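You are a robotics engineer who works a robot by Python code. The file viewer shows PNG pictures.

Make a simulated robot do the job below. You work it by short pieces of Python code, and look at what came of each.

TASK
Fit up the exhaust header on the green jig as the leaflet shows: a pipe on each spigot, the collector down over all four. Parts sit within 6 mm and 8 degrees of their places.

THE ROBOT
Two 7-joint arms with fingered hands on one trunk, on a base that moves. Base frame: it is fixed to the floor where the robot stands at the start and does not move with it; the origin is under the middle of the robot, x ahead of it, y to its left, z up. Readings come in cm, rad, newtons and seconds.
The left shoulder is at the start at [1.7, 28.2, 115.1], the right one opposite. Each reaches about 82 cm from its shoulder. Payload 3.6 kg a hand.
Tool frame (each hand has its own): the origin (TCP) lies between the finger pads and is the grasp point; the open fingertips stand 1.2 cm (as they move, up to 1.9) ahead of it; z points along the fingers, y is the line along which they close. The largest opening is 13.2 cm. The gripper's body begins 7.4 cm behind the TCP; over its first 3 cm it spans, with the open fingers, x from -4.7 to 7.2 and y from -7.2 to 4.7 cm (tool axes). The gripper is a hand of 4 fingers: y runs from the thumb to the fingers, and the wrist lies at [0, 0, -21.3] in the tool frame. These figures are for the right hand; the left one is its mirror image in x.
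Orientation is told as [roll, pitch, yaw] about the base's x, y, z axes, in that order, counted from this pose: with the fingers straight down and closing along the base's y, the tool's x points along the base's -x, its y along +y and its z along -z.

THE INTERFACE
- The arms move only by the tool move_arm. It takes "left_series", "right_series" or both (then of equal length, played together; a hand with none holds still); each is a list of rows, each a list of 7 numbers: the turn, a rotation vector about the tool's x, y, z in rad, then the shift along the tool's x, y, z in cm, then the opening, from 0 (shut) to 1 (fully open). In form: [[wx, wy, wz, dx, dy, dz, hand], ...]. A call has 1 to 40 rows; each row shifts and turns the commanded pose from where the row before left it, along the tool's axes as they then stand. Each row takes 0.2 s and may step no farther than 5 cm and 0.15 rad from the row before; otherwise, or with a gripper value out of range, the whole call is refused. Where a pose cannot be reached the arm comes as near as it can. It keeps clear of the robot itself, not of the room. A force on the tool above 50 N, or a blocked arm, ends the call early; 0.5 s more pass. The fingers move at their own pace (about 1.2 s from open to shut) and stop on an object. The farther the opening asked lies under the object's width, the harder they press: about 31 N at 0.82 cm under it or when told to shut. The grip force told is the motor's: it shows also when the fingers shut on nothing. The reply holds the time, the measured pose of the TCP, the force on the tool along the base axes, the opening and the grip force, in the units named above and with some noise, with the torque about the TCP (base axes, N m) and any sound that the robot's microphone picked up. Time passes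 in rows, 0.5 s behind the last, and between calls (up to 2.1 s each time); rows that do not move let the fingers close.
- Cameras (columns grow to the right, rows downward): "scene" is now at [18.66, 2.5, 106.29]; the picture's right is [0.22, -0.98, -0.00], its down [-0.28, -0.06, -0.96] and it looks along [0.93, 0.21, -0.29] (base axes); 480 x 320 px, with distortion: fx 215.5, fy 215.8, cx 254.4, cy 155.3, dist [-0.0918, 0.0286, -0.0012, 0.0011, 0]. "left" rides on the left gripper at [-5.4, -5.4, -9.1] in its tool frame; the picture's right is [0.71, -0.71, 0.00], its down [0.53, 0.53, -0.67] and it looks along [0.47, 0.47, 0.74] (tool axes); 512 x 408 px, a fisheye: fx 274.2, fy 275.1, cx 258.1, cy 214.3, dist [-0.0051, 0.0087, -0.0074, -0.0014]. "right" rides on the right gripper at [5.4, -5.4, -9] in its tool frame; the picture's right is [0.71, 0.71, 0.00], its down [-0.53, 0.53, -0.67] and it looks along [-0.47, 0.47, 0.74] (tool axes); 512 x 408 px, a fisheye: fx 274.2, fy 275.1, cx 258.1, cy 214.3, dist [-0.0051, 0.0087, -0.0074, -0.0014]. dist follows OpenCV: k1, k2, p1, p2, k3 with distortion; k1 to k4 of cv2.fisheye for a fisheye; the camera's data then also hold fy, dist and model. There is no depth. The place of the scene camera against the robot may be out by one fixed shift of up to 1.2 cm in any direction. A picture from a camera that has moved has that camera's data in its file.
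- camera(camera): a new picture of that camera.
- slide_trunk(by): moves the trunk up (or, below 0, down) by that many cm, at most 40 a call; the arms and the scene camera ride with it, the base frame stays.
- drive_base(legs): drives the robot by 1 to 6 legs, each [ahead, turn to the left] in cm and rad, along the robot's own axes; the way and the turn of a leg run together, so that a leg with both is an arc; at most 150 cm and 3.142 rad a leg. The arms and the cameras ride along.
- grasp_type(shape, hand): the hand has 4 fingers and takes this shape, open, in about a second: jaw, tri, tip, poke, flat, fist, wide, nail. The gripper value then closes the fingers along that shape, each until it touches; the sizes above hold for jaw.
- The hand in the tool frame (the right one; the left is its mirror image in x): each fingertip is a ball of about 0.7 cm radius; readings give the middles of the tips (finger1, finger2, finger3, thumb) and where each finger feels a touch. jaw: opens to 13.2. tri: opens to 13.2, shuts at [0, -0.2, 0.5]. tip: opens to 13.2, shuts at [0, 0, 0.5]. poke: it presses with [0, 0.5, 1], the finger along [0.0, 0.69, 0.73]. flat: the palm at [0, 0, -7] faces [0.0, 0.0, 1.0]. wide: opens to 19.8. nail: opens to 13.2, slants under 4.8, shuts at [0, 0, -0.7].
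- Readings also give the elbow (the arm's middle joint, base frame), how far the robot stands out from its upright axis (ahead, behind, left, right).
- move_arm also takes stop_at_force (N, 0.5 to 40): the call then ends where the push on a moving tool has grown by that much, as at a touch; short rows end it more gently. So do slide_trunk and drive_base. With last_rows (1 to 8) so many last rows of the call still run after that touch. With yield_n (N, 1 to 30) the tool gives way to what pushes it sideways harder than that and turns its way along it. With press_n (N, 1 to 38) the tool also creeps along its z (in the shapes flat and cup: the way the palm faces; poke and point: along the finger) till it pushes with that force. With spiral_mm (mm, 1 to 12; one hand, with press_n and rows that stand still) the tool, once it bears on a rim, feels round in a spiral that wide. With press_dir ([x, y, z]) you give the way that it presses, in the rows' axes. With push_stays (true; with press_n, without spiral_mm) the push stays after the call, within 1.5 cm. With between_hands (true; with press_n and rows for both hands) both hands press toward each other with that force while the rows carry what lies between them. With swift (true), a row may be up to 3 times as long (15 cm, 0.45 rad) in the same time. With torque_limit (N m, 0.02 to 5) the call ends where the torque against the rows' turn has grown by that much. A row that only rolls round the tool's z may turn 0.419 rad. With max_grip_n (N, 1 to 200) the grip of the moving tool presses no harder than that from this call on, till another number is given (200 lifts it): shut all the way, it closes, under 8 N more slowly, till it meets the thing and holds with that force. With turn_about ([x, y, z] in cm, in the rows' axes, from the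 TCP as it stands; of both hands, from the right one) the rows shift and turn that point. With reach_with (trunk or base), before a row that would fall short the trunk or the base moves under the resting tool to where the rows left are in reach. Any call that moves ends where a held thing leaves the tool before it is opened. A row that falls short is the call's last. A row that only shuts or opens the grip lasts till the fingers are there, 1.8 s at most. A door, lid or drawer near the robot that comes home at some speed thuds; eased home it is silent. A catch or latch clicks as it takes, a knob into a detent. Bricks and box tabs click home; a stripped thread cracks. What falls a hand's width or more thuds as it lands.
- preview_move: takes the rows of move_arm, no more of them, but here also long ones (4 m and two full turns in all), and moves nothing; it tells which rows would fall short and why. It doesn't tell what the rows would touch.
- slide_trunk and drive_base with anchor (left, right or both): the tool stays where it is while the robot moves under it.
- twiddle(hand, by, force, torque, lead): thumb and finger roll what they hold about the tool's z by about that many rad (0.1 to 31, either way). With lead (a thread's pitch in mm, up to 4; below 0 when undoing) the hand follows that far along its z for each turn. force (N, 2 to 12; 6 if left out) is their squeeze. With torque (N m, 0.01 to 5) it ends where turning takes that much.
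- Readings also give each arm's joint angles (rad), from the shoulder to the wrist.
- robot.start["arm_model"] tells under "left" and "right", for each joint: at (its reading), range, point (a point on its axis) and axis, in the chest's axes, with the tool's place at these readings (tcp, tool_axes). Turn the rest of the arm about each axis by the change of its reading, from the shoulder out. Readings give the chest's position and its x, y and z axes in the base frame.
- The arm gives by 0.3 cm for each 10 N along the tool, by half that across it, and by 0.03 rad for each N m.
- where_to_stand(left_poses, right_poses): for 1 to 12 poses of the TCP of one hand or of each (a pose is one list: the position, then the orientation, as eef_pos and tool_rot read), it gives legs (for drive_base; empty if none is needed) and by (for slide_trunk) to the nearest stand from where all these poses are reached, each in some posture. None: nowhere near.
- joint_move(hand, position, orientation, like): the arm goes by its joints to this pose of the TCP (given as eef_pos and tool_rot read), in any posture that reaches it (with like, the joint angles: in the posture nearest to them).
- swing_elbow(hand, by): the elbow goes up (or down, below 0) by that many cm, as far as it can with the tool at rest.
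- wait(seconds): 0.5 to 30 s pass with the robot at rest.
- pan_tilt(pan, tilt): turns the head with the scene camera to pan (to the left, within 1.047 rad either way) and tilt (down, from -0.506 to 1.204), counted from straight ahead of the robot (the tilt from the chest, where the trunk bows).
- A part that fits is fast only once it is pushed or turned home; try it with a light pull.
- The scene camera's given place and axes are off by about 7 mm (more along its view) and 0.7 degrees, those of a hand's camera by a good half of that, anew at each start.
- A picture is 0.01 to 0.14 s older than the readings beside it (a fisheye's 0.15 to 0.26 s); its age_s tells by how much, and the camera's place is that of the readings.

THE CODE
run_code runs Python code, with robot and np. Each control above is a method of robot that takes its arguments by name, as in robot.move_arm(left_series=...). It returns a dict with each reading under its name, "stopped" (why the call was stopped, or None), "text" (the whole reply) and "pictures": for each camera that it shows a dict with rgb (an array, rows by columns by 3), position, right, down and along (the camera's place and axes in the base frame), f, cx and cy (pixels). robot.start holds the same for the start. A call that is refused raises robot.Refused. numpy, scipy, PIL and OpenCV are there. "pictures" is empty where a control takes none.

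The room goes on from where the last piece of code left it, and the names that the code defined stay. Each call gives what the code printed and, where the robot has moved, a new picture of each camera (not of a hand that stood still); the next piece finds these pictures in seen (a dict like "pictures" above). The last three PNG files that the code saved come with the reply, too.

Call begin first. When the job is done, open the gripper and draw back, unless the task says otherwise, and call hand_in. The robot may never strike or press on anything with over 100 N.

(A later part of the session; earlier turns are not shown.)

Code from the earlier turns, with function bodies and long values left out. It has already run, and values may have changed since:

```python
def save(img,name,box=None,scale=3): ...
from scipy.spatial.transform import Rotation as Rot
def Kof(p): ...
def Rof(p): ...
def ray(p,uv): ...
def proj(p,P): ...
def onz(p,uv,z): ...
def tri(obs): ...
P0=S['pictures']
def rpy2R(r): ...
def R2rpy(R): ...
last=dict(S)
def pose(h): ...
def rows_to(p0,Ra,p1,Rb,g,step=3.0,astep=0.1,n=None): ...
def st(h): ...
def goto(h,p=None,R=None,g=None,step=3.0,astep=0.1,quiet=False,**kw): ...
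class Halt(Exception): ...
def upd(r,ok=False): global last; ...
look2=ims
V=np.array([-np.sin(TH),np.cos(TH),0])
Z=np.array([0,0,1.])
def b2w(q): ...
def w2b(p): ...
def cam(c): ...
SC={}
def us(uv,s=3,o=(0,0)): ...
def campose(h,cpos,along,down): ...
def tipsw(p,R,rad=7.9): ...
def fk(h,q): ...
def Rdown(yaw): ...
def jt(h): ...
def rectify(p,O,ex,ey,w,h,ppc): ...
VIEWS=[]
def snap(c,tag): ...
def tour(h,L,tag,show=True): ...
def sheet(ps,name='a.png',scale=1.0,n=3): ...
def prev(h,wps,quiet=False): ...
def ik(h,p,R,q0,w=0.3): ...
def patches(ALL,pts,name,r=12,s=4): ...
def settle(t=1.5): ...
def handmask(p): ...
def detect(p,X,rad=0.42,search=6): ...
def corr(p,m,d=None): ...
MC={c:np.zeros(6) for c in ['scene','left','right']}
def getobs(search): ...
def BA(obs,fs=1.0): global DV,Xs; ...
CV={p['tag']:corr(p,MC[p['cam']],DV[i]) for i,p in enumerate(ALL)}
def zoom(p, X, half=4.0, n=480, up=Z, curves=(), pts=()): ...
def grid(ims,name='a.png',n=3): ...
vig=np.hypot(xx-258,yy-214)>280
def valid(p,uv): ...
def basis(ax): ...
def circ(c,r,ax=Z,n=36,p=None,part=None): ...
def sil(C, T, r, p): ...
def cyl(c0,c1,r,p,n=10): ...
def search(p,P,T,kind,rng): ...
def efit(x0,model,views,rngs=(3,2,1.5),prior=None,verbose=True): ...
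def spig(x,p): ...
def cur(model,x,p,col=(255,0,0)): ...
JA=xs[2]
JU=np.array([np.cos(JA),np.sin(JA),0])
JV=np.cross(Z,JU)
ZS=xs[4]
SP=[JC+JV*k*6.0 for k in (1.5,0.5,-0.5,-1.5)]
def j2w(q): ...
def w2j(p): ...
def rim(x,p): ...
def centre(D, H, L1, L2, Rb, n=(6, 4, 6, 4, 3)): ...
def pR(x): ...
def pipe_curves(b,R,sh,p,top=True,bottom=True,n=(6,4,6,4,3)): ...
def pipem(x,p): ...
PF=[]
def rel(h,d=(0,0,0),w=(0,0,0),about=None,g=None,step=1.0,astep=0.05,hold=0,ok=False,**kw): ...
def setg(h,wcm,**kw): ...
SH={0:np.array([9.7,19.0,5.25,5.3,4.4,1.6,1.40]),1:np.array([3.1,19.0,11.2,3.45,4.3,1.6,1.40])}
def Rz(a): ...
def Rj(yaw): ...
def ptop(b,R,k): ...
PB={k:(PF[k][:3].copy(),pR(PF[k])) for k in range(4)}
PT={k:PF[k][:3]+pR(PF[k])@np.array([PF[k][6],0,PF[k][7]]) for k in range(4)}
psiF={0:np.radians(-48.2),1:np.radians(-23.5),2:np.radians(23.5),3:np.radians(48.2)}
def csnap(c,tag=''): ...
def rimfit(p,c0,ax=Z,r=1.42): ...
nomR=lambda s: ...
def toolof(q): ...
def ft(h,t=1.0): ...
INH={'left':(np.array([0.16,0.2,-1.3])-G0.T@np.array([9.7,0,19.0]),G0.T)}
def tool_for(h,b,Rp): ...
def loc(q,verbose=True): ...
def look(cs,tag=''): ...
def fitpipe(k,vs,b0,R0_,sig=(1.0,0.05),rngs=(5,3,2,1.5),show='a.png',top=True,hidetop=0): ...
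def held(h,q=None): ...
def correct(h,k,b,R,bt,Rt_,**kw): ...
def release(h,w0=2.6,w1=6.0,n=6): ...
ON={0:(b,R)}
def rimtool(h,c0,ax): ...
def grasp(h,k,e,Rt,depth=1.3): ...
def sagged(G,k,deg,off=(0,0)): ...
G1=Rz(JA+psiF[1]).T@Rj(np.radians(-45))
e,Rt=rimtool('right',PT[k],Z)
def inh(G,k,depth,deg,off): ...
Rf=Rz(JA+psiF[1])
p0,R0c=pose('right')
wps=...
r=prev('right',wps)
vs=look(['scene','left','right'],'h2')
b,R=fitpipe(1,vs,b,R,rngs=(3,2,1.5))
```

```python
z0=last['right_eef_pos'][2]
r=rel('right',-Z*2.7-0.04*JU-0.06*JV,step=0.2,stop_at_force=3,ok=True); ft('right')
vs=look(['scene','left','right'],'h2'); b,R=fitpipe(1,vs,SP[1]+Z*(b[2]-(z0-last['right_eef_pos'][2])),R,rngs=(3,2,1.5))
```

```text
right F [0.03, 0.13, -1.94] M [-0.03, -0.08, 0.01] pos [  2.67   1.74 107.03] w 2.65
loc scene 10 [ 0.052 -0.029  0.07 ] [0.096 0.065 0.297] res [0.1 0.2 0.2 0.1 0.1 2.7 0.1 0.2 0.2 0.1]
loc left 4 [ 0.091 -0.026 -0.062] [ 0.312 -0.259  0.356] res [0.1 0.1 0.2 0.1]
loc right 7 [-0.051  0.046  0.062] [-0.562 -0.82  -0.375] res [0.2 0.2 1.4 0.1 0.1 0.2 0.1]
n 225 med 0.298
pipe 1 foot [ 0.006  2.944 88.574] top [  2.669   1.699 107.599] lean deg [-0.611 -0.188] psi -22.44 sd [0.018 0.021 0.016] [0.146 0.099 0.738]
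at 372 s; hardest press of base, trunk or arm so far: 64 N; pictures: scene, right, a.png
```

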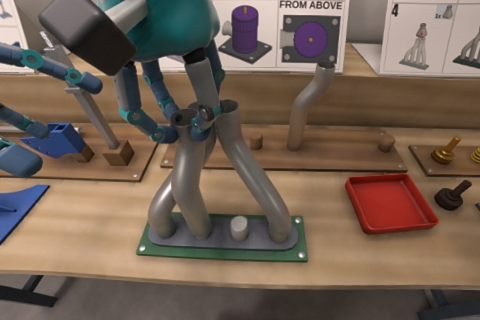

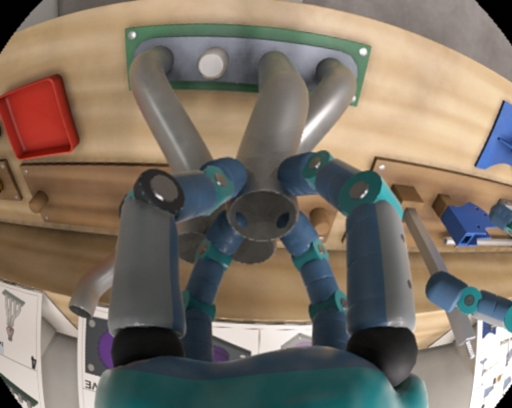

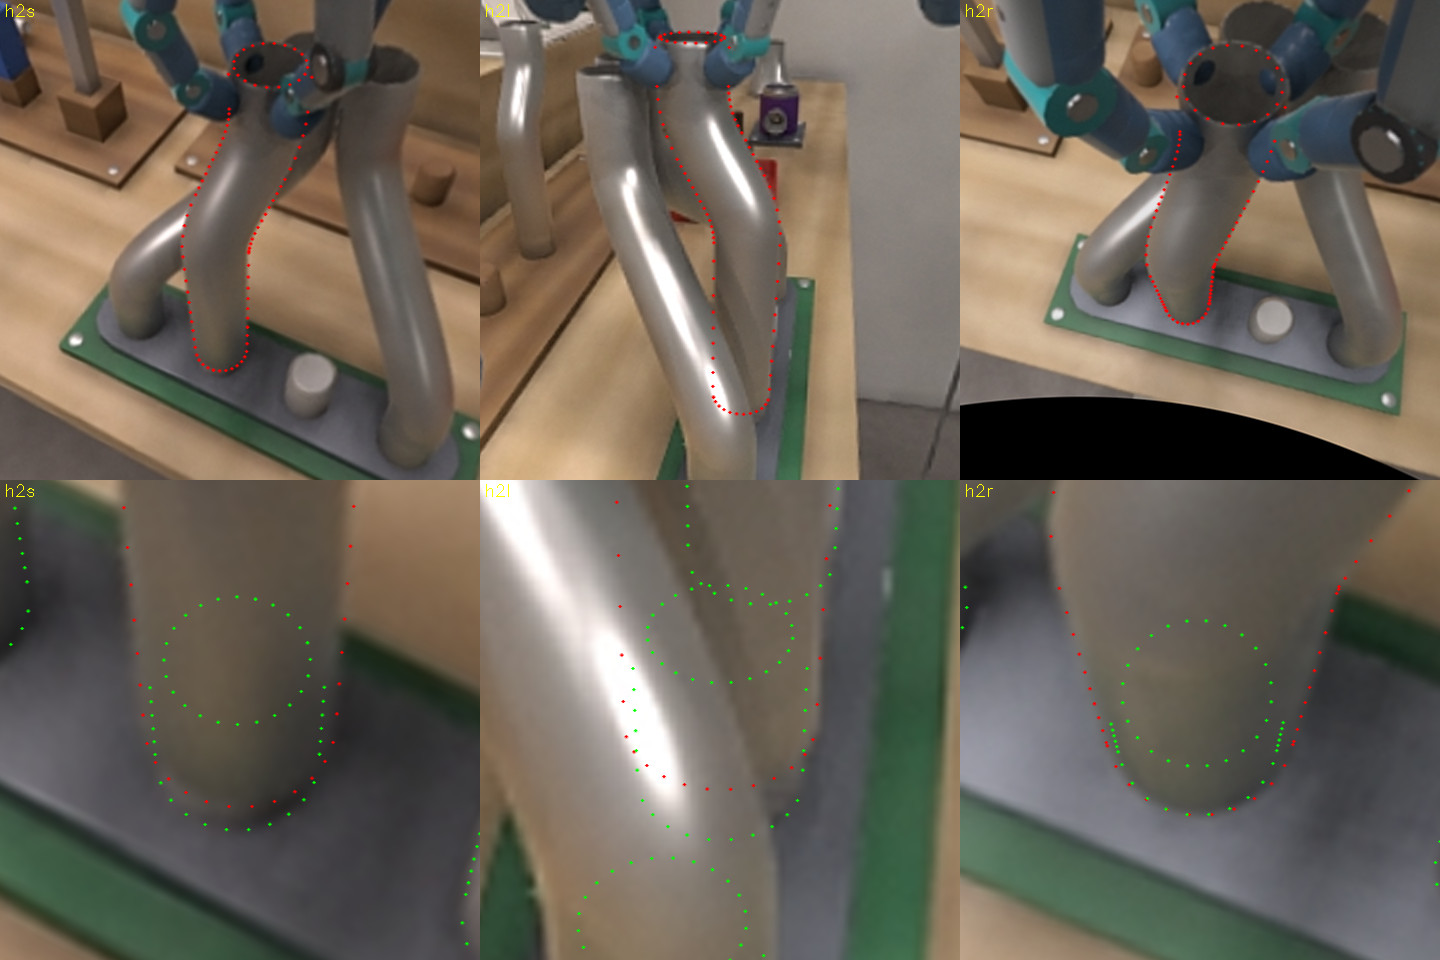

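```python
rel('right',-Z*0.25+0.08*JU,step=0.1,stop_at_force=2); ft('right',0.6)
r=release('right',2.8,4.0,5); ft('right'); print([l for l in r['text'].split('\n') if 'sound' in l or 'heard' in l])
rel('right',Z*4,step=0.7,stop_at_force=3); setg('right',13.2); settle()
vs=look(['scene','left','right'],'h2'); b,R=fitpipe(1,vs,SP[1]+Z*87.25,R,rngs=(5,3,2,1.5)); ON[1]=(b,R)
for k in (0,3): ON[k]=fitpipe(k,vs,*ON[k],rngs=(3,2,1.5),show=None)
```

```text
right F [-0.26, -0.38, -2.13] M [-0.01, -0.07, 0.01] pos [  2.81   1.58 106.77] w 2.65
right F [-0.06, 0.36, -0.05] M [-0.01, 0.02, 0.0] pos [  2.8    1.58 106.79] w 3.98
[]
loc scene 10 [ 0.046 -0.04   0.065] [ 0.41  -0.355 -0.125] res [0.1 0.2 0.2 0.2 0.1 0.2 0.1 0.1 0.1 0.2]
loc left 4 [ 0.088 -0.021 -0.05 ] [ 0.384 -0.269  0.332] res [0.1 0.1 0.2 0.1]
loc right 12 [-0.068 -0.043  0.127] [-0.996 -1.089 -1.032] res [0.2 0.2 2.1 0.1 0.1 0.1 0.1 0.1 0.2 0.  0.1 0.3]
n 268 med 0.214
pipe 1 foot [ 0.037  3.009 87.195] top [  2.785   1.63  106.199] lean deg [-0.098 -0.028] psi -26.23 sd [0.02  0.022 0.012] [0.142 0.081 0.595]
n 261 med 0.253
pipe 0 foot [-0.006  8.987 87.259] top [  6.655   1.406 106.054] lean deg [ 0.838 -0.847] psi -48.83 sd [0.015 0.019 0.017] [0.221 0.172 0.382]
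n 232 med 0.289
pipe 3 foot [-0.017 -9.007 87.272] top [  7.032  -1.74  106.049] lean deg [1.195 0.638] psi 46.68 sd [0.021 0.018 0.019] [0.183 0.291 0.537]
at 382 s; hardest press of base, trunk or arm so far: 64 N; pictures: scene, right, a.png
```

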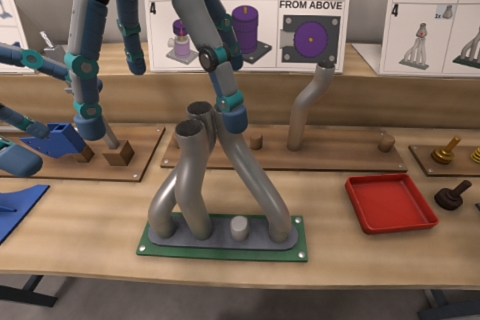

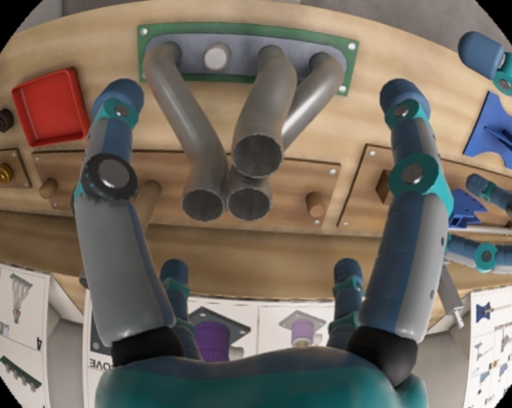

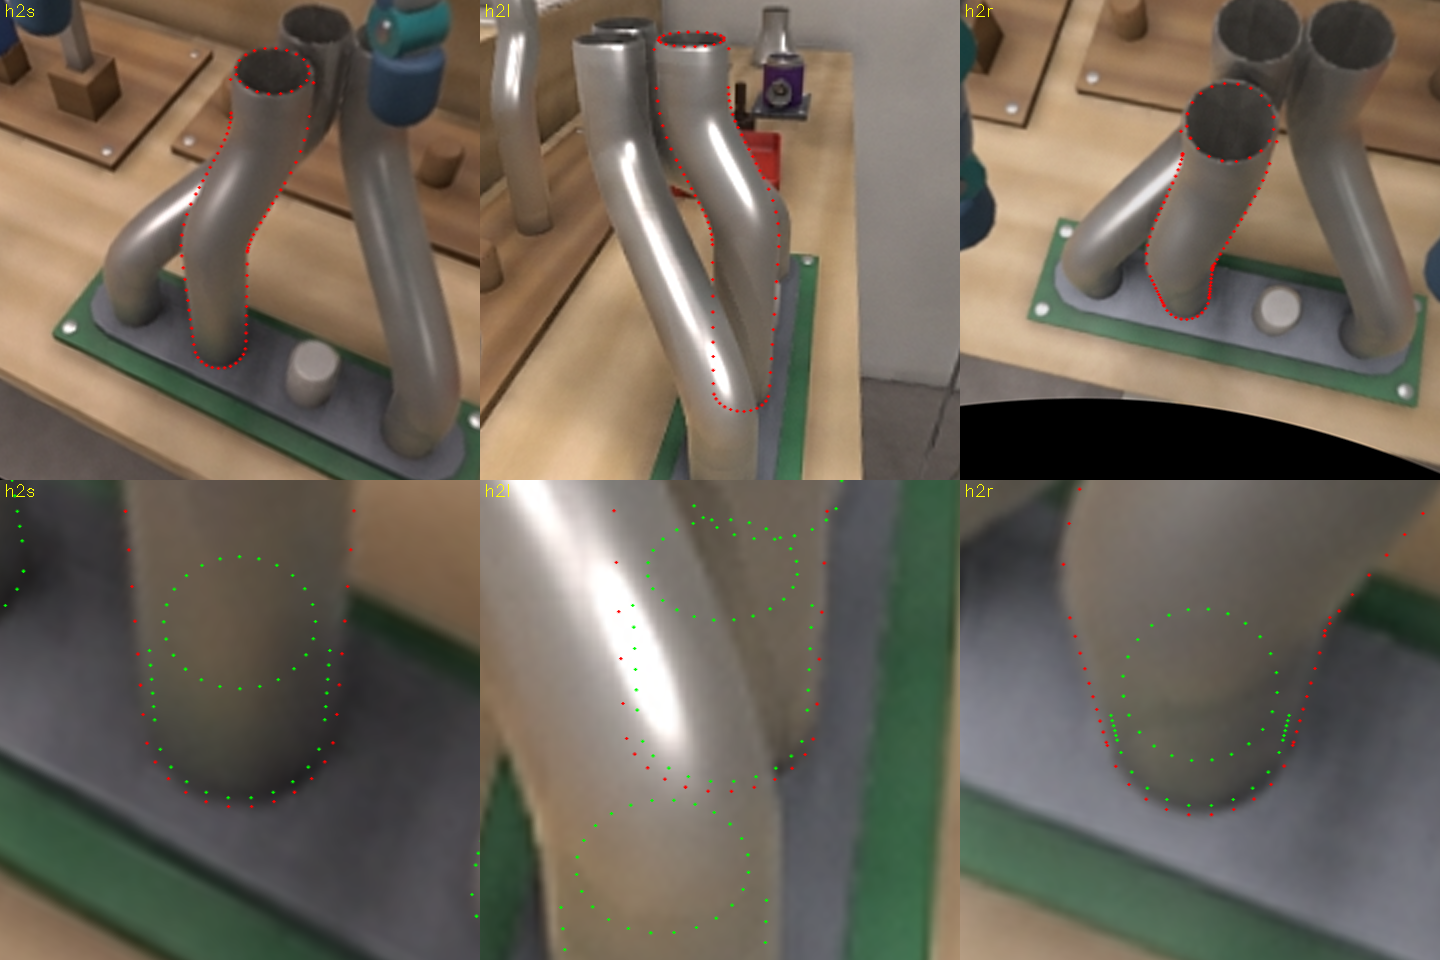

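```python
rel('right',Z*6,step=1.5)
k=2; Rp=Rz(PF[k][3]-np.radians(3)); PB[k]=(PB[k][0],Rp)
G2=Rz(JA+psiF[2]).T@Rj(np.radians(-45)); Rg=Rp@G2; pg=PT[k]-0.5*Z
wpr=[(b2w([68,18,117]),Rdown(-1.8)),(pg+Z*11,Rg),(pg+Z*4,Rg)]
r=prev('right',wpr+[(pg,Rg)]); assert 'short' not in r['text']
goto('right',*wpr[0],quiet=True); setg('right',7); goto('right',*wpr[1],quiet=True); goto('right',*wpr[2]); jt('right'); settle()
e,Rt=rimtool('right',PT[k],Z)
assert np.hypot(e[0],e[1])<0.6
grasp('right',2,e,Rt,depth=0.55)
rel('right',Z*1.5,step=0.3,stop_at_force=8); ft('right',0.5)
rel('right',Z*4,step=0.5,stop_at_force=8); ft('right',0.5); st('right')
```

```text
every row is in reach
right pos [70.44, 31.56, 108.91] rot [-0.001, 0.001, -2.576] F [-1.0, -0.2, 0.3] M [0.01, 0.01, 0.03] w 6.95 gf 0.0 t 390.9
  err [0.139 0.005 0.115] 0.0026
right q [1.447, 0.604, -1.37, 1.351, -1.569, 1.443, -0.841] elbow(b) [ 58.995 -10.46  134.16 ] tcp(b) [ 76.11   12.847 108.91 ]
n 33 med 0.177
rim in tool [-0.111  0.074  3.71 ] 1.4232496568408946 vs model [ 0.157 -0.234  0.   ]
n 32 med 0.162
rim in tool [ 0.095  0.119 -0.576] 1.449946846010577 vs model [ 0.094 -0.115  0.   ]
right F [-0.09, 0.38, 0.02] M [0.02, 0.02, 0.02] pos [ 20.82 -16.68 104.68] w 2.71
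[[1.85, 0.02, 0.46], [-0.06, 1.91, 0.47], [-1.94, 0.0, 0.53], [-0.05, -1.86, 0.41]] 31.4
right F [-0.37, -0.08, -2.47] M [-0.02, 0.03, 0.02] pos [ 21.01 -16.76 106.02] w 2.71
right F [-0.03, 0.19, -2.05] M [-0.04, -0.01, 0.0] pos [ 21.   -16.64 110.13] w 2.71
right pos [70.35, 31.51, 110.13] rot [-0.001, 0.001, -2.576] F [0.6, -0.6, -1.5] M [-0.04, -0.01, 0.0] w 2.71 gf 31.4 t 405.7
at 406 s; hardest press of base, trunk or arm so far: 64 N; pictures: scene, right
```

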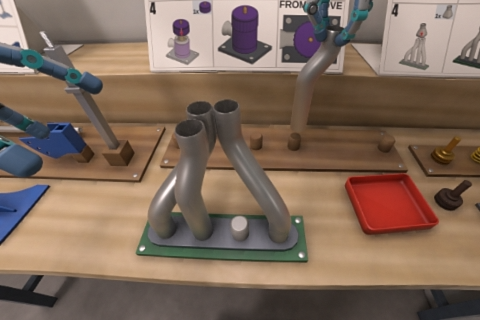

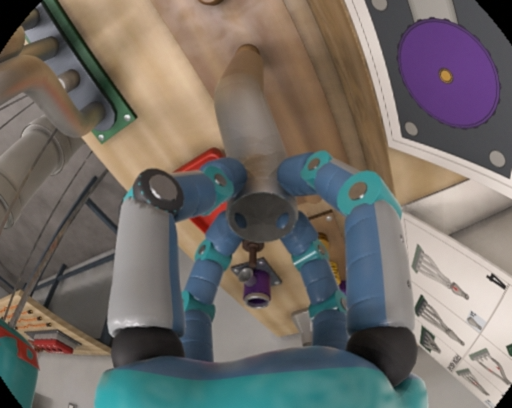

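```python
INH['right']=inh(G2,2,0.57,0.5,(-0.04,0.03))
Rf=Rz(JA+psiF[2])
p0,R0c=pose('right')
wps=[(np.r_[p0[:2]-3*JU[:2],127.5],R0c),tool_for('right',j2w([-1.5,-3.7,109]),Rf),tool_for('right',j2w([-1.3,-3.6,ZS+5]),Rf),tool_for('right',j2w([-0.3,-3.3,ZS+2.5]),Rf)]
r=prev('right',wps); assert 'short' not in r['text']
for p,R in wps[:2]: goto('right',p,R,step=1.5,astep=0.06,quiet=True)
jt('right')
for p,R in wps[2:]: goto('right',p,R,step=1.0,quiet=True,stop_at_force=3)
settle(); vs=look(['scene','left','right'],'h3')
b,R=fitpipe(2,[vs[0],vs[2]],*held('right',vs[2]))
```

```text
every row is in reach
right q [1.799, 0.401, -1.103, 1.71, -1.295, 1.717, -2.169] elbow(b) [ 58.556  -1.006 143.73 ] tcp(b) [ 56.676  27.449 127.06 ]
loc scene 10 [ 0.043 -0.034  0.07 ] [ 0.477 -0.315 -0.185] res [0.1 0.2 0.2 0.1 0.1 0.1 0.  0.2 0.1 0.1]
loc left 4 [ 0.092 -0.03  -0.057] [ 0.367 -0.32   0.333] res [0.1 0.1 0.1 0.1]
loc right 9 [ 0.036 -0.012  0.083] [-0.072 -1.069 -0.789] res [0.1 0.1 0.  0.  0.1 0.1 0.1 0.2 0.1]
n 149 med 0.231
pipe 2 foot [-0.039 -3.205 93.139] top [  2.646  -1.9   112.158] lean deg [-0.073 -0.606] psi 29.06 sd [0.029 0.018 0.023] [0.148 0.243 0.812]
at 425 s; hardest press of base, trunk or arm so far: 64 N; pictures: scene, right, a.png
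```

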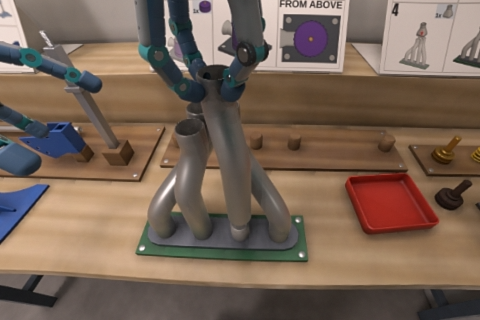

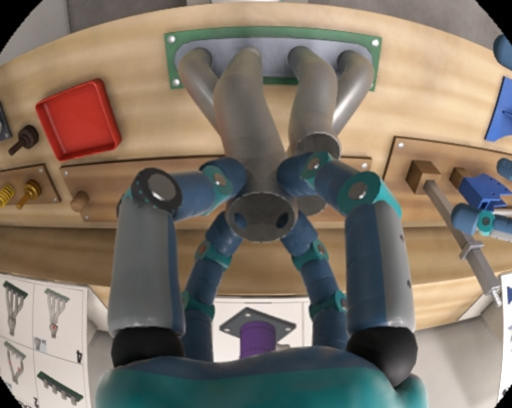

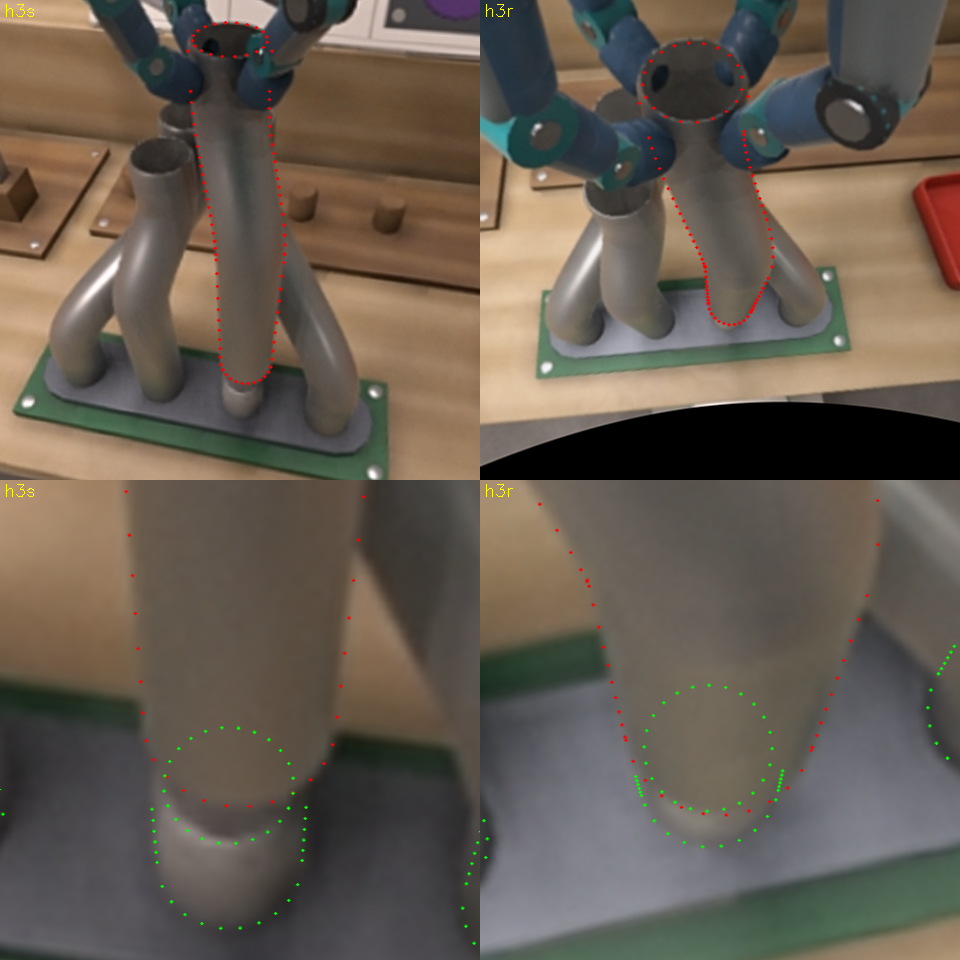

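```python
psiF[2]=np.radians(23.0)
b,R=correct('right',2,b,R,SP[2]+Z*(ZS+0.8),Rz(JA+psiF[2]),stop_at_force=3); settle()
vs=look(['scene','left','right'],'h3'); b,R=fitpipe(2,[vs[0],vs[2]],b,R,rngs=(3,2,1.5)); ft('right',0.5); print(np.degrees(last['right_tool_rot'][2]-JA))
```

```text
loc scene 10 [ 0.048 -0.037  0.07 ] [ 0.556 -0.225 -0.164] res [0.1 0.2 0.2 0.1 0.1 0.1 0.1 0.2 0.1 0.1]
loc left 4 [ 0.092 -0.032 -0.06 ] [ 0.357 -0.275  0.327] res [0.1 0.1 0.2 0.1]
loc right 10 [-0.049 -0.032 -0.028] [-1.11  -0.097 -0.777] res [0.1 0.1 0.5 1.7 0.1 0.1 0.2 0.1 0.2 0.1]
n 143 med 0.144
pipe 2 foot [ 0.118 -3.082 91.397] top [  2.831  -1.819 110.414] lean deg [-0.449  0.221] psi 22.56 sd [0.021 0.018 0.025] [0.125 0.187 0.643]
right F [0.14, -0.21, -2.01] M [0.05, -0.04, -0.02] pos [  2.73  -1.83 109.61] w 2.8
-51.35223065663996
at 429 s; hardest press of base, trunk or arm so far: 64 N; pictures: scene, right, a.png
```

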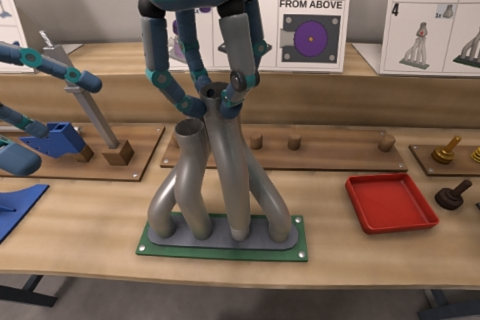

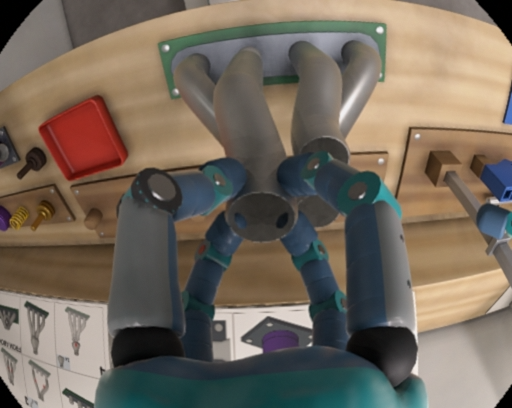

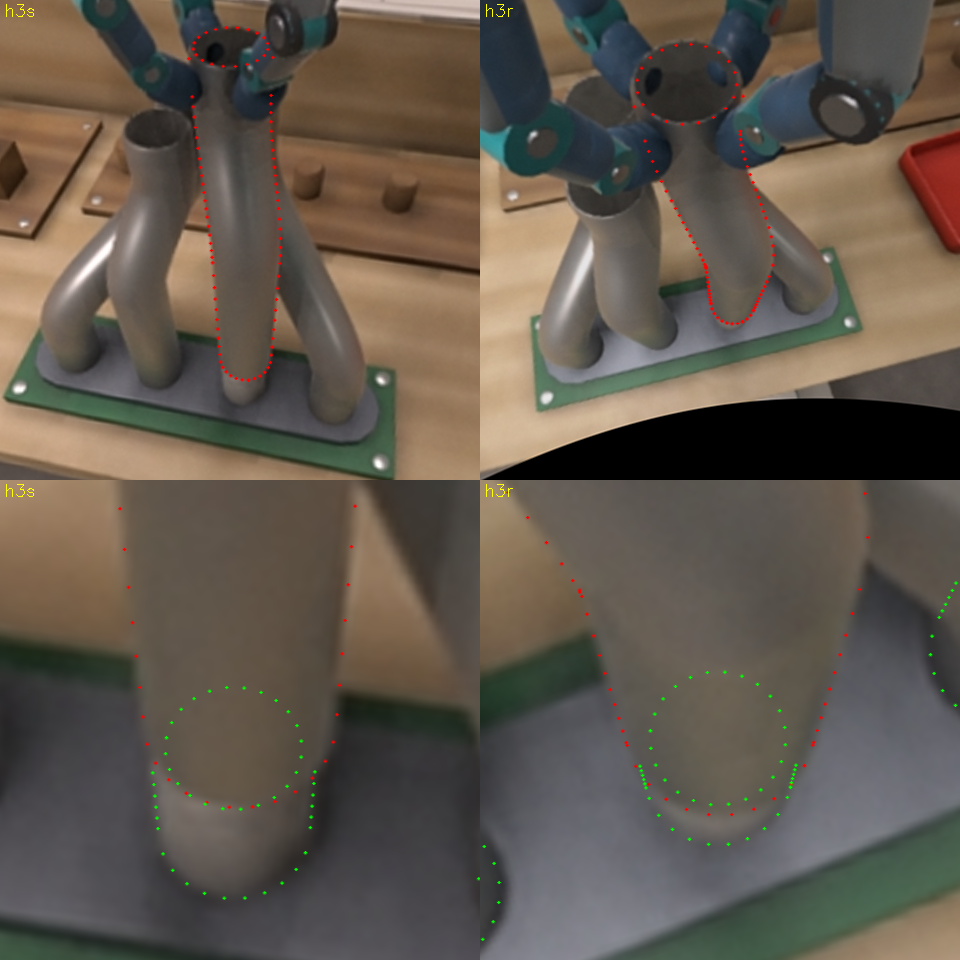

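```python
b,R=correct('right',2,b,R,SP[2]+Z*b[2],Rz(JA+psiF[2])); z0=last['right_eef_pos'][2]
r=rel('right',-Z*2.5,step=0.2,stop_at_force=3,ok=True); ft('right')
vs=look(['scene','left','right'],'h3'); b,R=fitpipe(2,[vs[0],vs[2]],SP[2]+Z*(b[2]-(z0-last['right_eef_pos'][2])),R,rngs=(3,2,1.5),show=None)
grid([zoom(p,j2w([3,0,106.5]),half=6) for p in vs])
```

```text
right F [0.14, -0.16, -2.12] M [0.06, -0.07, -0.01] pos [  2.92  -1.82 107.17] w 2.8
loc scene 10 [ 0.04  -0.033  0.07 ] [ 0.479 -0.209 -0.167] res [0.1 0.2 0.2 0.1 0.1 0.1 0.1 0.2 0.1 0.1]
loc left 4 [ 0.09 -0.03 -0.06] [ 0.35  -0.285  0.403] res [0.1 0.1 0.1 0.1]
loc right 8 [-0.16   0.044  0.032] [ 0.029 -0.202  0.039] res [0.  0.2 2.  0.1 0.1 0.1 0.2 0.2]
n 146 med 0.14
pipe 2 foot [-0.008 -2.982 88.858] top [  2.878  -1.836 107.857] lean deg [ 0.114 -0.239] psi 23.28 sd [0.027 0.017 0.041] [0.125 0.216 0.669]
at 433 s; hardest press of base, trunk or arm so far: 64 N; pictures: scene, right, a.png
```

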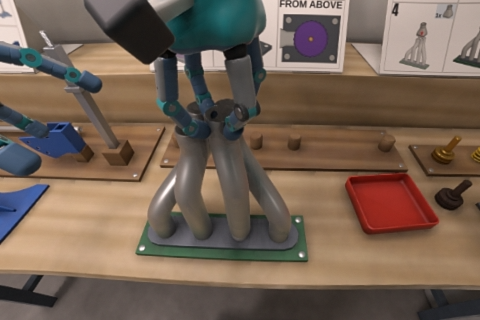

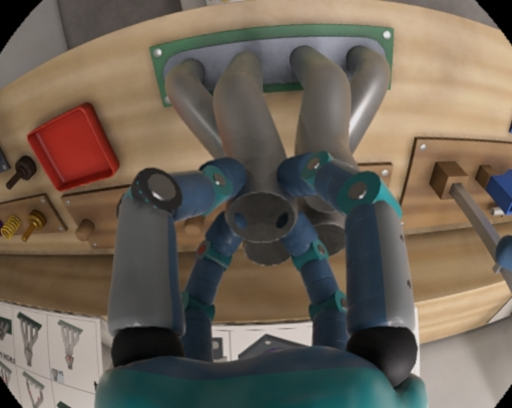

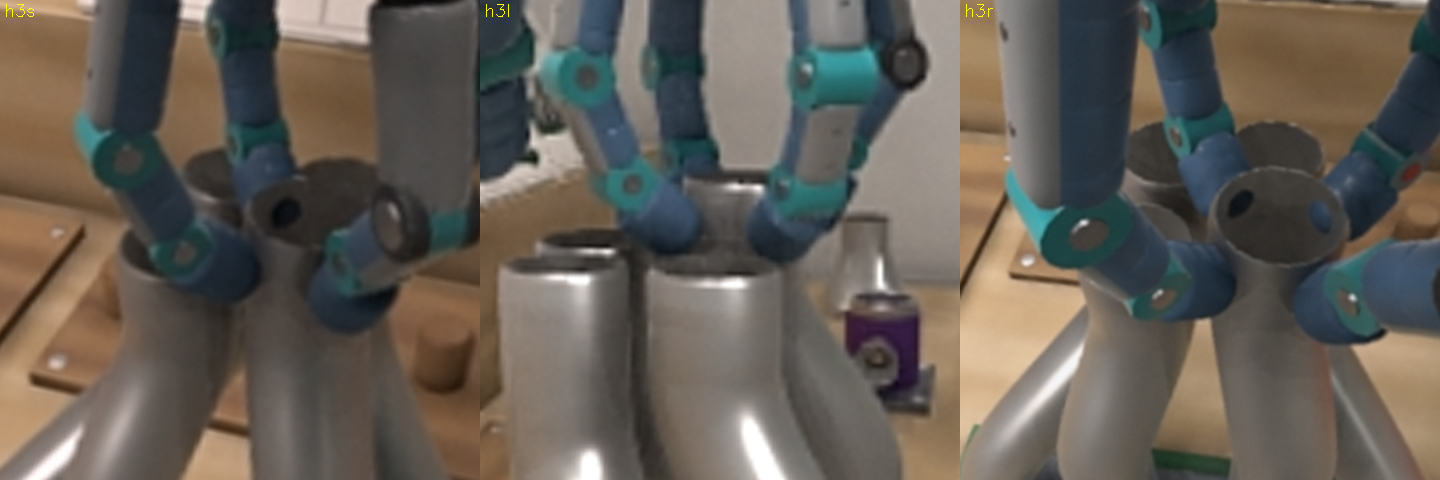

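```python
r=release('right',2.9,4.0,5); ft('right')
rel('right',Z*4,step=0.7,stop_at_force=3); setg('right',13.2); settle()
vs=look(['scene','left','right'],'h3'); ON[2]=fitpipe(2,[vs[0],vs[2]],SP[2]+Z*87.25,R,rngs=(5,3,2,1.5))
for k in (1,0,3): ON[k]=fitpipe(k,vs,*ON[k],rngs=(3,2,1.5),show=None)
```

```text
right F [-0.02, 0.08, 0.14] M [0.0, 0.01, -0.01] pos [  2.9   -1.81 107.19] w 4.15
loc scene 10 [ 0.047 -0.039  0.075] [ 0.499 -0.269 -0.307] res [0.1 0.2 0.2 0.1 0.  0.1 0.1 0.1 0.1 0.1]
loc left 5 [ 0.073 -0.025 -0.058] [ 0.044 -0.661  1.097] res [0.2 0.1 0.1 2.4 0.2]
loc right 8 [ 0.023  0.021 -0.027] [ 0.205 -1.495 -0.132] res [0.2 0.1 0.3 1.2 0.  0.1 0.1 0.1]
n 185 med 0.195
pipe 2 foot [-0.005 -3.017 87.242] top [  2.764  -1.649 106.244] lean deg [-0.096  0.118] psi 25.39 sd [0.025 0.017 0.041] [0.119 0.129 0.628]
n 264 med 0.218
pipe 1 foot [ 0.043  3.011 87.19 ] top [  2.788   1.617 106.193] lean deg [-0.133 -0.126] psi -25.87 sd [0.016 0.019 0.013] [0.147 0.077 0.718]
n 257 med 0.236
pipe 0 foot [-0.002  8.983 87.276] top [  6.673   1.384 106.058] lean deg [ 0.758 -1.008] psi -48.51 sd [0.013 0.019 0.017] [0.209 0.16  0.377]
n 224 med 0.255
pipe 3 foot [-0.031 -9.004 87.272] top [  7.045  -1.76  106.048] lean deg [1.512 0.348] psi 47.31 sd [0.025 0.022 0.017] [0.23  0.342 0.64 ]
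at 441 s; hardest press of base, trunk or arm so far: 64 N; pictures: scene, right, a.png
```

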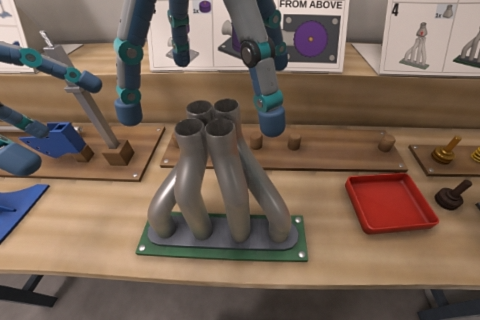

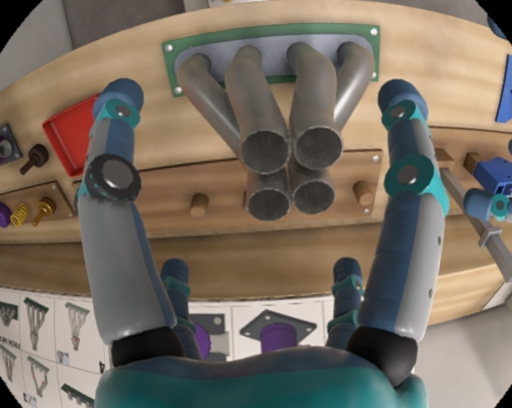

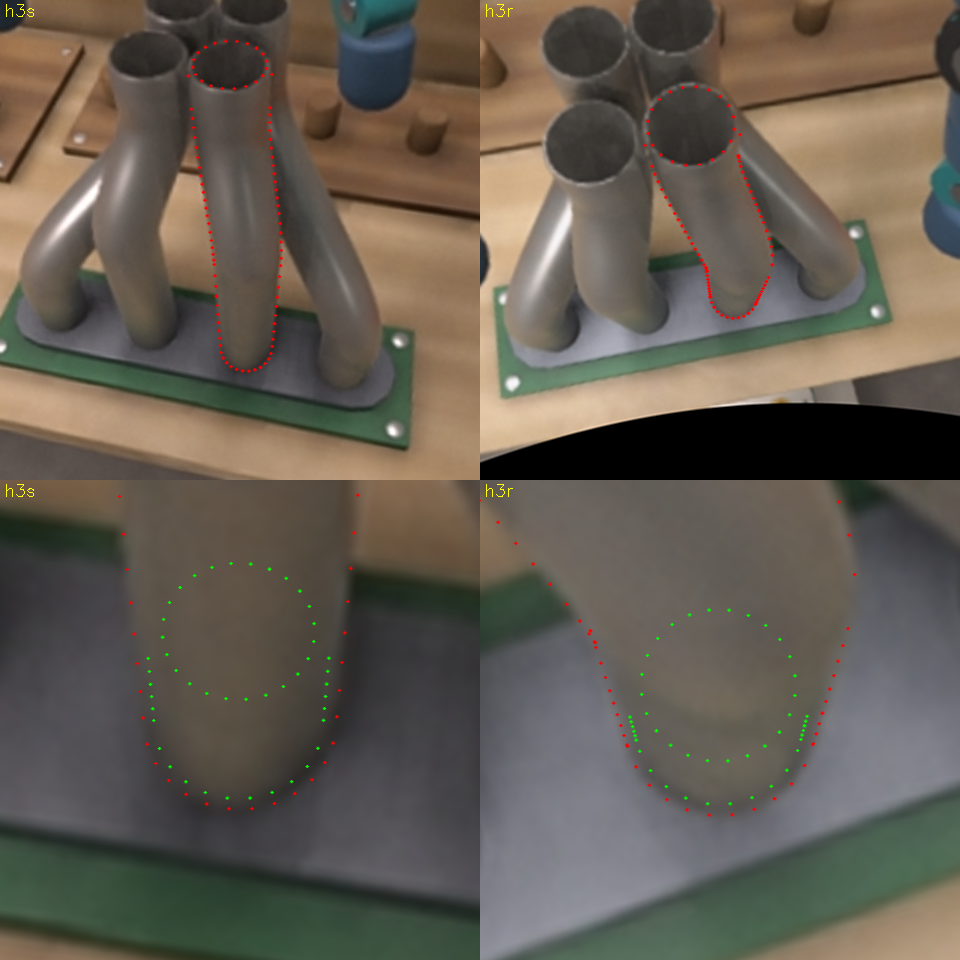

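```python
cvs=[CV['coll0'],CV['coll1'],CV['coll2']]
X,e=tri([(cvs[0],(249,208)),(cvs[1],us((425,560),3,(130,0))),(cvs[2],us((1234-780,458),3,(130,0)))]); print(w2b(X),e)
lc=corr(SC['lo_coll'],MC['scene']); l13=corr(look2[1],MC['scene']); l13['tag']='l2'
xr,sd=efit(np.r_[X,2.1],rim,cvs,rngs=(3,2,1.5)); print(w2b(xr[:3]),xr[3],sd)
grid([zoom(p,xr[:3]-Z*5,half=8,curves=cur(rim,xr,p)) for p in cvs+[lc,l13,corr(P0['scene'],MC['scene'])]])
```

```text
[ 60.539 -46.242  94.277] [array([-0.4, -0.1]), array([-0.3, -0.5]), array([0.5, 0.6])]
n 92 med 0.203
[ 60.447 -46.281  94.418] 2.2439969501321233 [0.019 0.051 0.06  0.017]
at 441 s; hardest press of base, trunk or arm so far: 64 N; pictures: a.png
```

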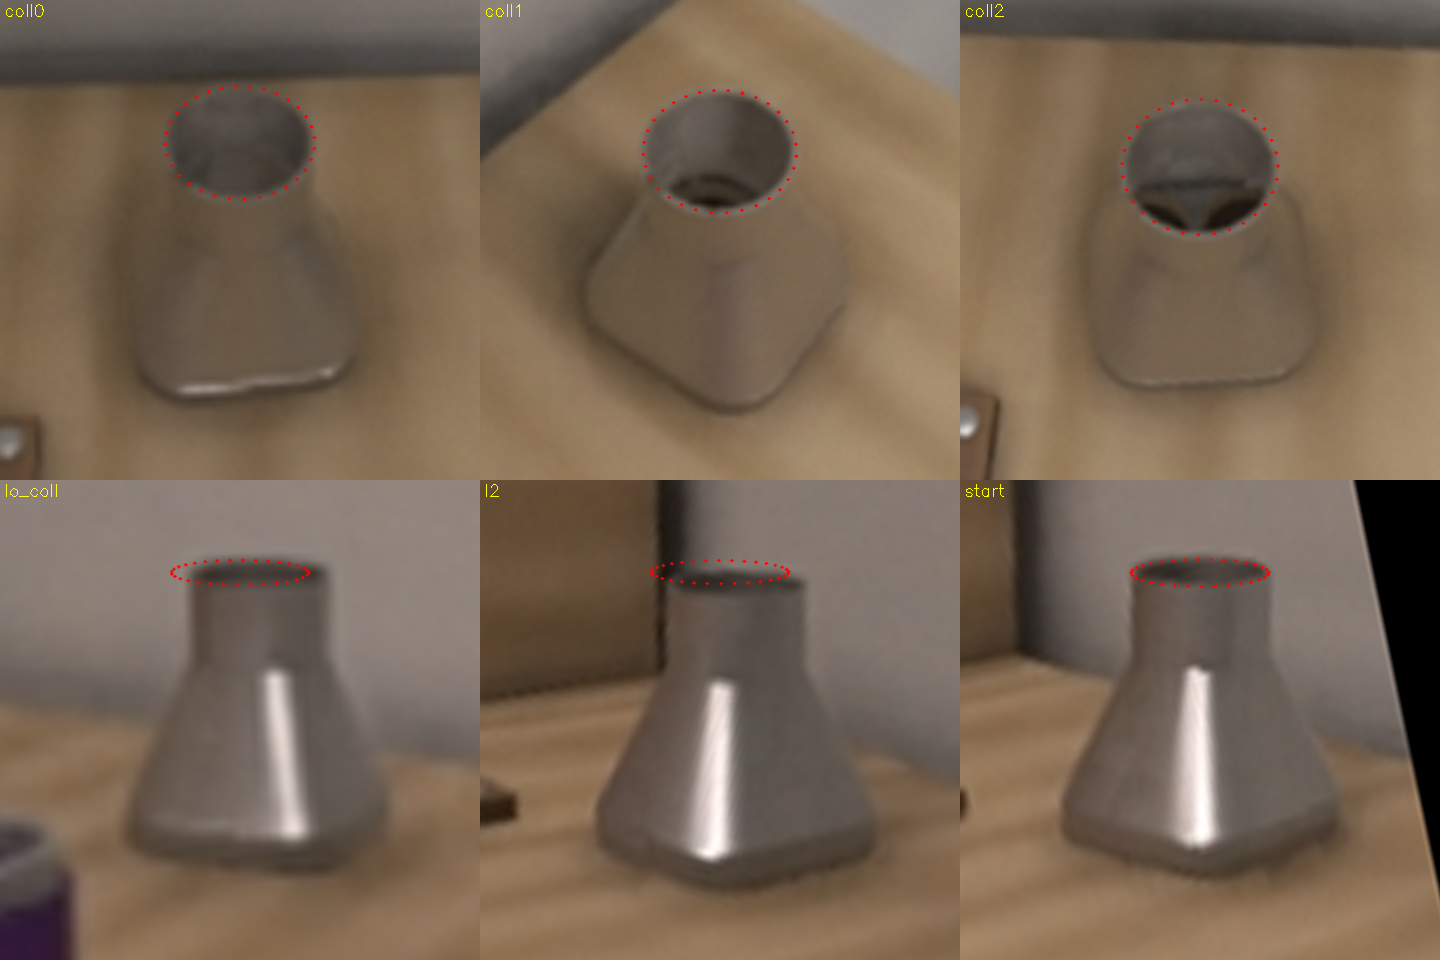

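```python
CT0=xr[:3].copy()
rel('right',Z*6,step=1.5)
Rg=Rj(np.radians(-135))
wpr=[(b2w([60,5,118]),Rdown(-1.5)),(b2w([60,-25,114]),Rg),(CT0+Z*12+V*4,Rg),(CT0+Z*4,Rg)]
r=prev('right',wpr+[(CT0-Z*1.2,Rg)]); assert 'short' not in r['text']
for p,R in wpr[:2]: goto('right',p,R,quiet=True); jt('right')
setg('right',8)
for p,R in wpr[2:]: goto('right',p,R,quiet=True,step=1.5,stop_at_force=5); jt('right')
upd(robot.pan_tilt(pan=-1.0,tilt=0.5)); settle()
def rimtool(h,c0,ax,r=1.42):
    a=csnap(h,'pre'); a['mask']=vig; tp,Rt=toolof(a); c,rr=rimfit(a,c0,ax,r); e=Rt.T@(c-tp); print('rim in tool',e,rr,'vs model',c-c0)
    grid([zoom(a,c0,half=7,n=700,curves=[(circ(c,rr,ax)[0],(255,0,0))])],n=1)
    return e,Rt
e,Rt=rimtool('right',CT0,Z,2.12); cpre=corr(VIEWS[-1],MC['right'])
```

```text
every row is in reach
right q [1.428, 1.084, -1.183, 2.187, -1.433, 1.564, -1.799] elbow(b) [ 52.747 -23.343 139.2  ] tcp(b) [ 59.89    4.929 117.9  ]
right q [1.028, 1.808, -1.185, 1.969, -1.388, 1.314, -1.909] elbow(b) [ 32.957 -33.63  142.33 ] tcp(b) [ 60.041 -25.092 114.14 ]
right q [0.881, 1.714, -1.354, 1.36, -1.246, 1.133, -2.529] elbow(b) [ 34.887 -34.235 139.21 ] tcp(b) [ 60.333 -41.998 106.38 ]
right q [0.749, 1.497, -1.358, 0.997, -1.155, 1.052, -2.761] elbow(b) [ 38.339 -33.633 133.22 ] tcp(b) [ 60.5   -46.329  98.46 ]
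n 2 med 0.0
rim in tool [-0.223  0.038  3.979] 2.12 vs model [ 0.106 -0.238  0.   ]
at 464 s; hardest press of base, trunk or arm so far: 64 N; pictures: scene, right, a.png
```

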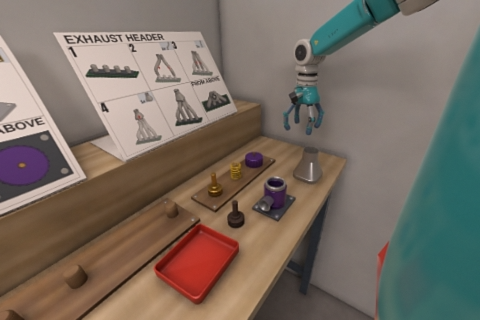

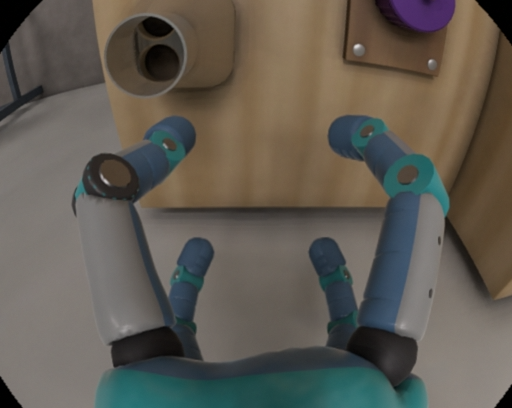

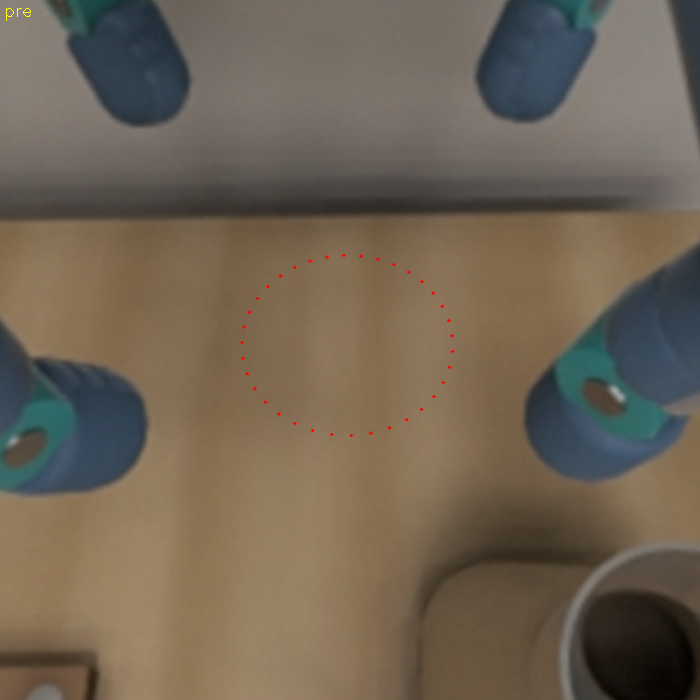

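```python
cn=onz(cpre,(146,55),94.4); print('now',w2b(cn))
ims=[]
for i,p in enumerate(VIEWS):
    q=corr(p,MC[p['cam']]); uv=proj(q,CT0-Z*4)
    if p['cam']!='scene' and valid(q,uv[None])[0] or (p['cam']!='scene' and 205<uv[0]<320 and 0<uv[1]<350):
        if (CT0-q['position'])@q['along']>0:
            q['tag']='%d %s'%(i,p['tag']); ims.append(zoom(q,(CT0+cn)/2-Z*4,half=12,n=240,curves=[(circ(CT0,2.25,n=12)[0],(255,0,0)),(circ(cn,2.25,n=12)[0],(0,255,0))]))
print(len(ims)); grid(ims[:42],n=7)
```

```text
now [ 55.232 -39.897  94.4  ]
20
at 464 s; hardest press of base, trunk or arm so far: 64 N; pictures: a.png
```

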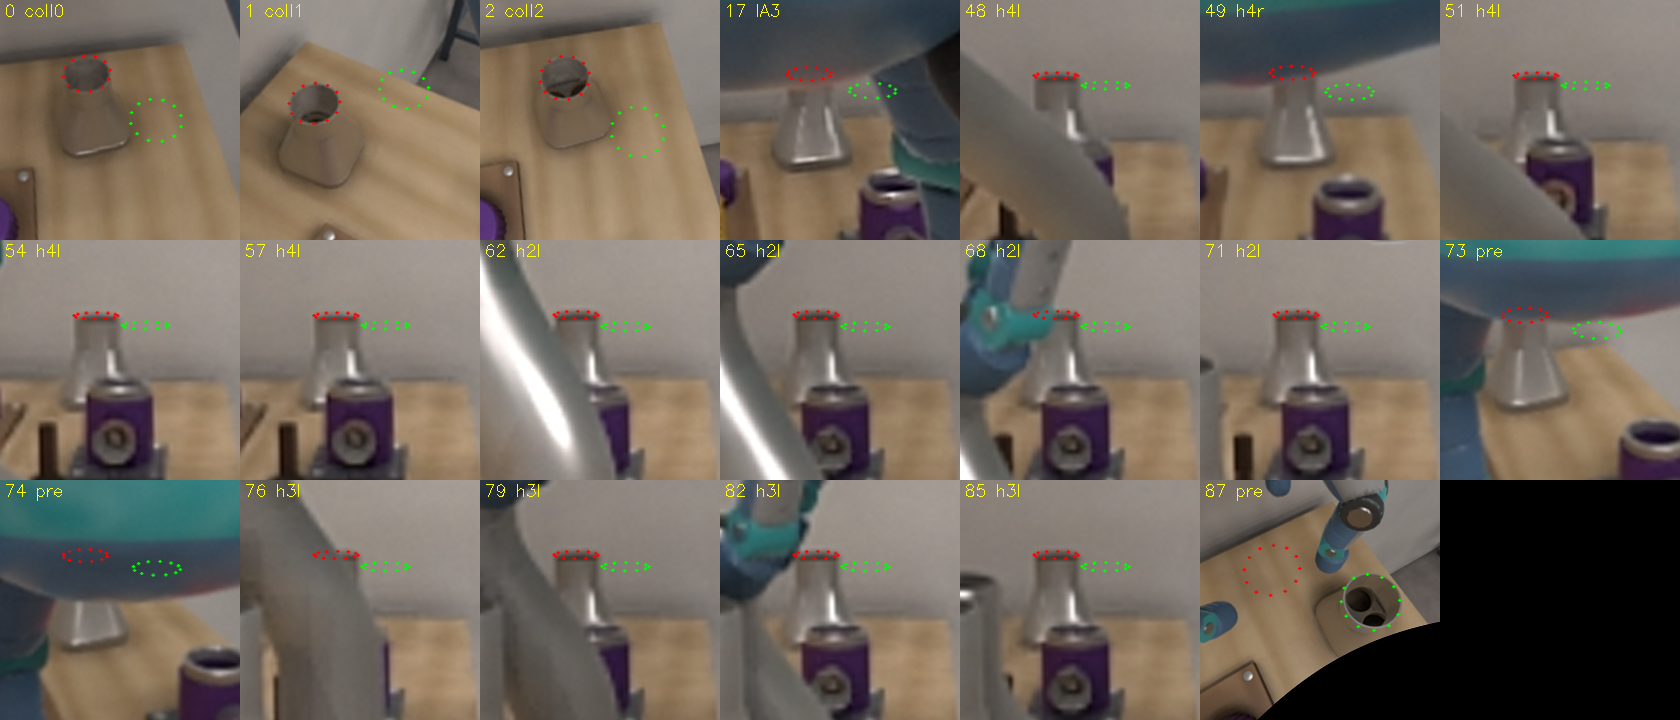

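```python
rel('right',Z*3,step=1)
goto('right',cn+Z*8+V*3,Rg,step=1.5,stop_at_force=4); jt('right'); settle()
c1=look(['right'],'c1')[0]; c1['mask']=vig
goto('right',cn+Z*4,Rg,step=1.5,stop_at_force=4); jt('right'); settle()
c2=look(['right'],'c2')[0]; c2['mask']=vig
cpre['mask']=vig
xr2,sd=efit(np.r_[cn,2.2],rim,[cpre,c1,c2],rngs=(6,4,2,1.5)); print(w2b(xr2[:3]),xr2[3],sd)
grid([zoom(p,xr2[:3]-Z*4,half=7,curves=cur(rim,xr2,p)) for p in [cpre,c1,c2]])
```

```text
right pos [62.7, -22.0, 102.38] rot [-0.001, 0.001, -2.127] F [0.9, -0.4, -0.1] M [0.01, -0.02, -0.02] w 8.0 gf 0.0 t 469.8
  err [-0.031 -0.165 -0.02 ] 0.0043
right q [0.731, 1.82, -1.36, 1.695, -1.33, 0.922, -2.33] elbow(b) [ 31.55  -34.433 140.77 ] tcp(b) [ 55.16  -37.049 102.38 ]
loc right 1 [0.07  0.046 0.038] [ 0.354 -1.17   0.582] res [0.1]
right pos [63.48, -24.47, 98.35] rot [-0.003, 0.003, -2.125] F [-0.4, -0.1, 0.2] M [0.01, 0.0, 0.01] w 8.0 gf 0.0 t 473.7
  err [-0.005  0.269 -0.05 ] 0.0047
right q [0.67, 1.721, -1.381, 1.524, -1.285, 0.864, -2.447] elbow(b) [ 33.44  -34.634 138.04 ] tcp(b) [ 55.294 -39.636  98.35 ]
loc right 2 [0.022 0.092 0.019] [ 0.608 -0.694  0.091] res [0.3 0.3]
n 90 med 0.191
[ 54.948 -39.973  94.174] 2.2138421841078095 [0.01  0.013 0.024 0.007]
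at 475 s; hardest press of base, trunk or arm so far: 64 N; pictures: scene, right, a.png
```

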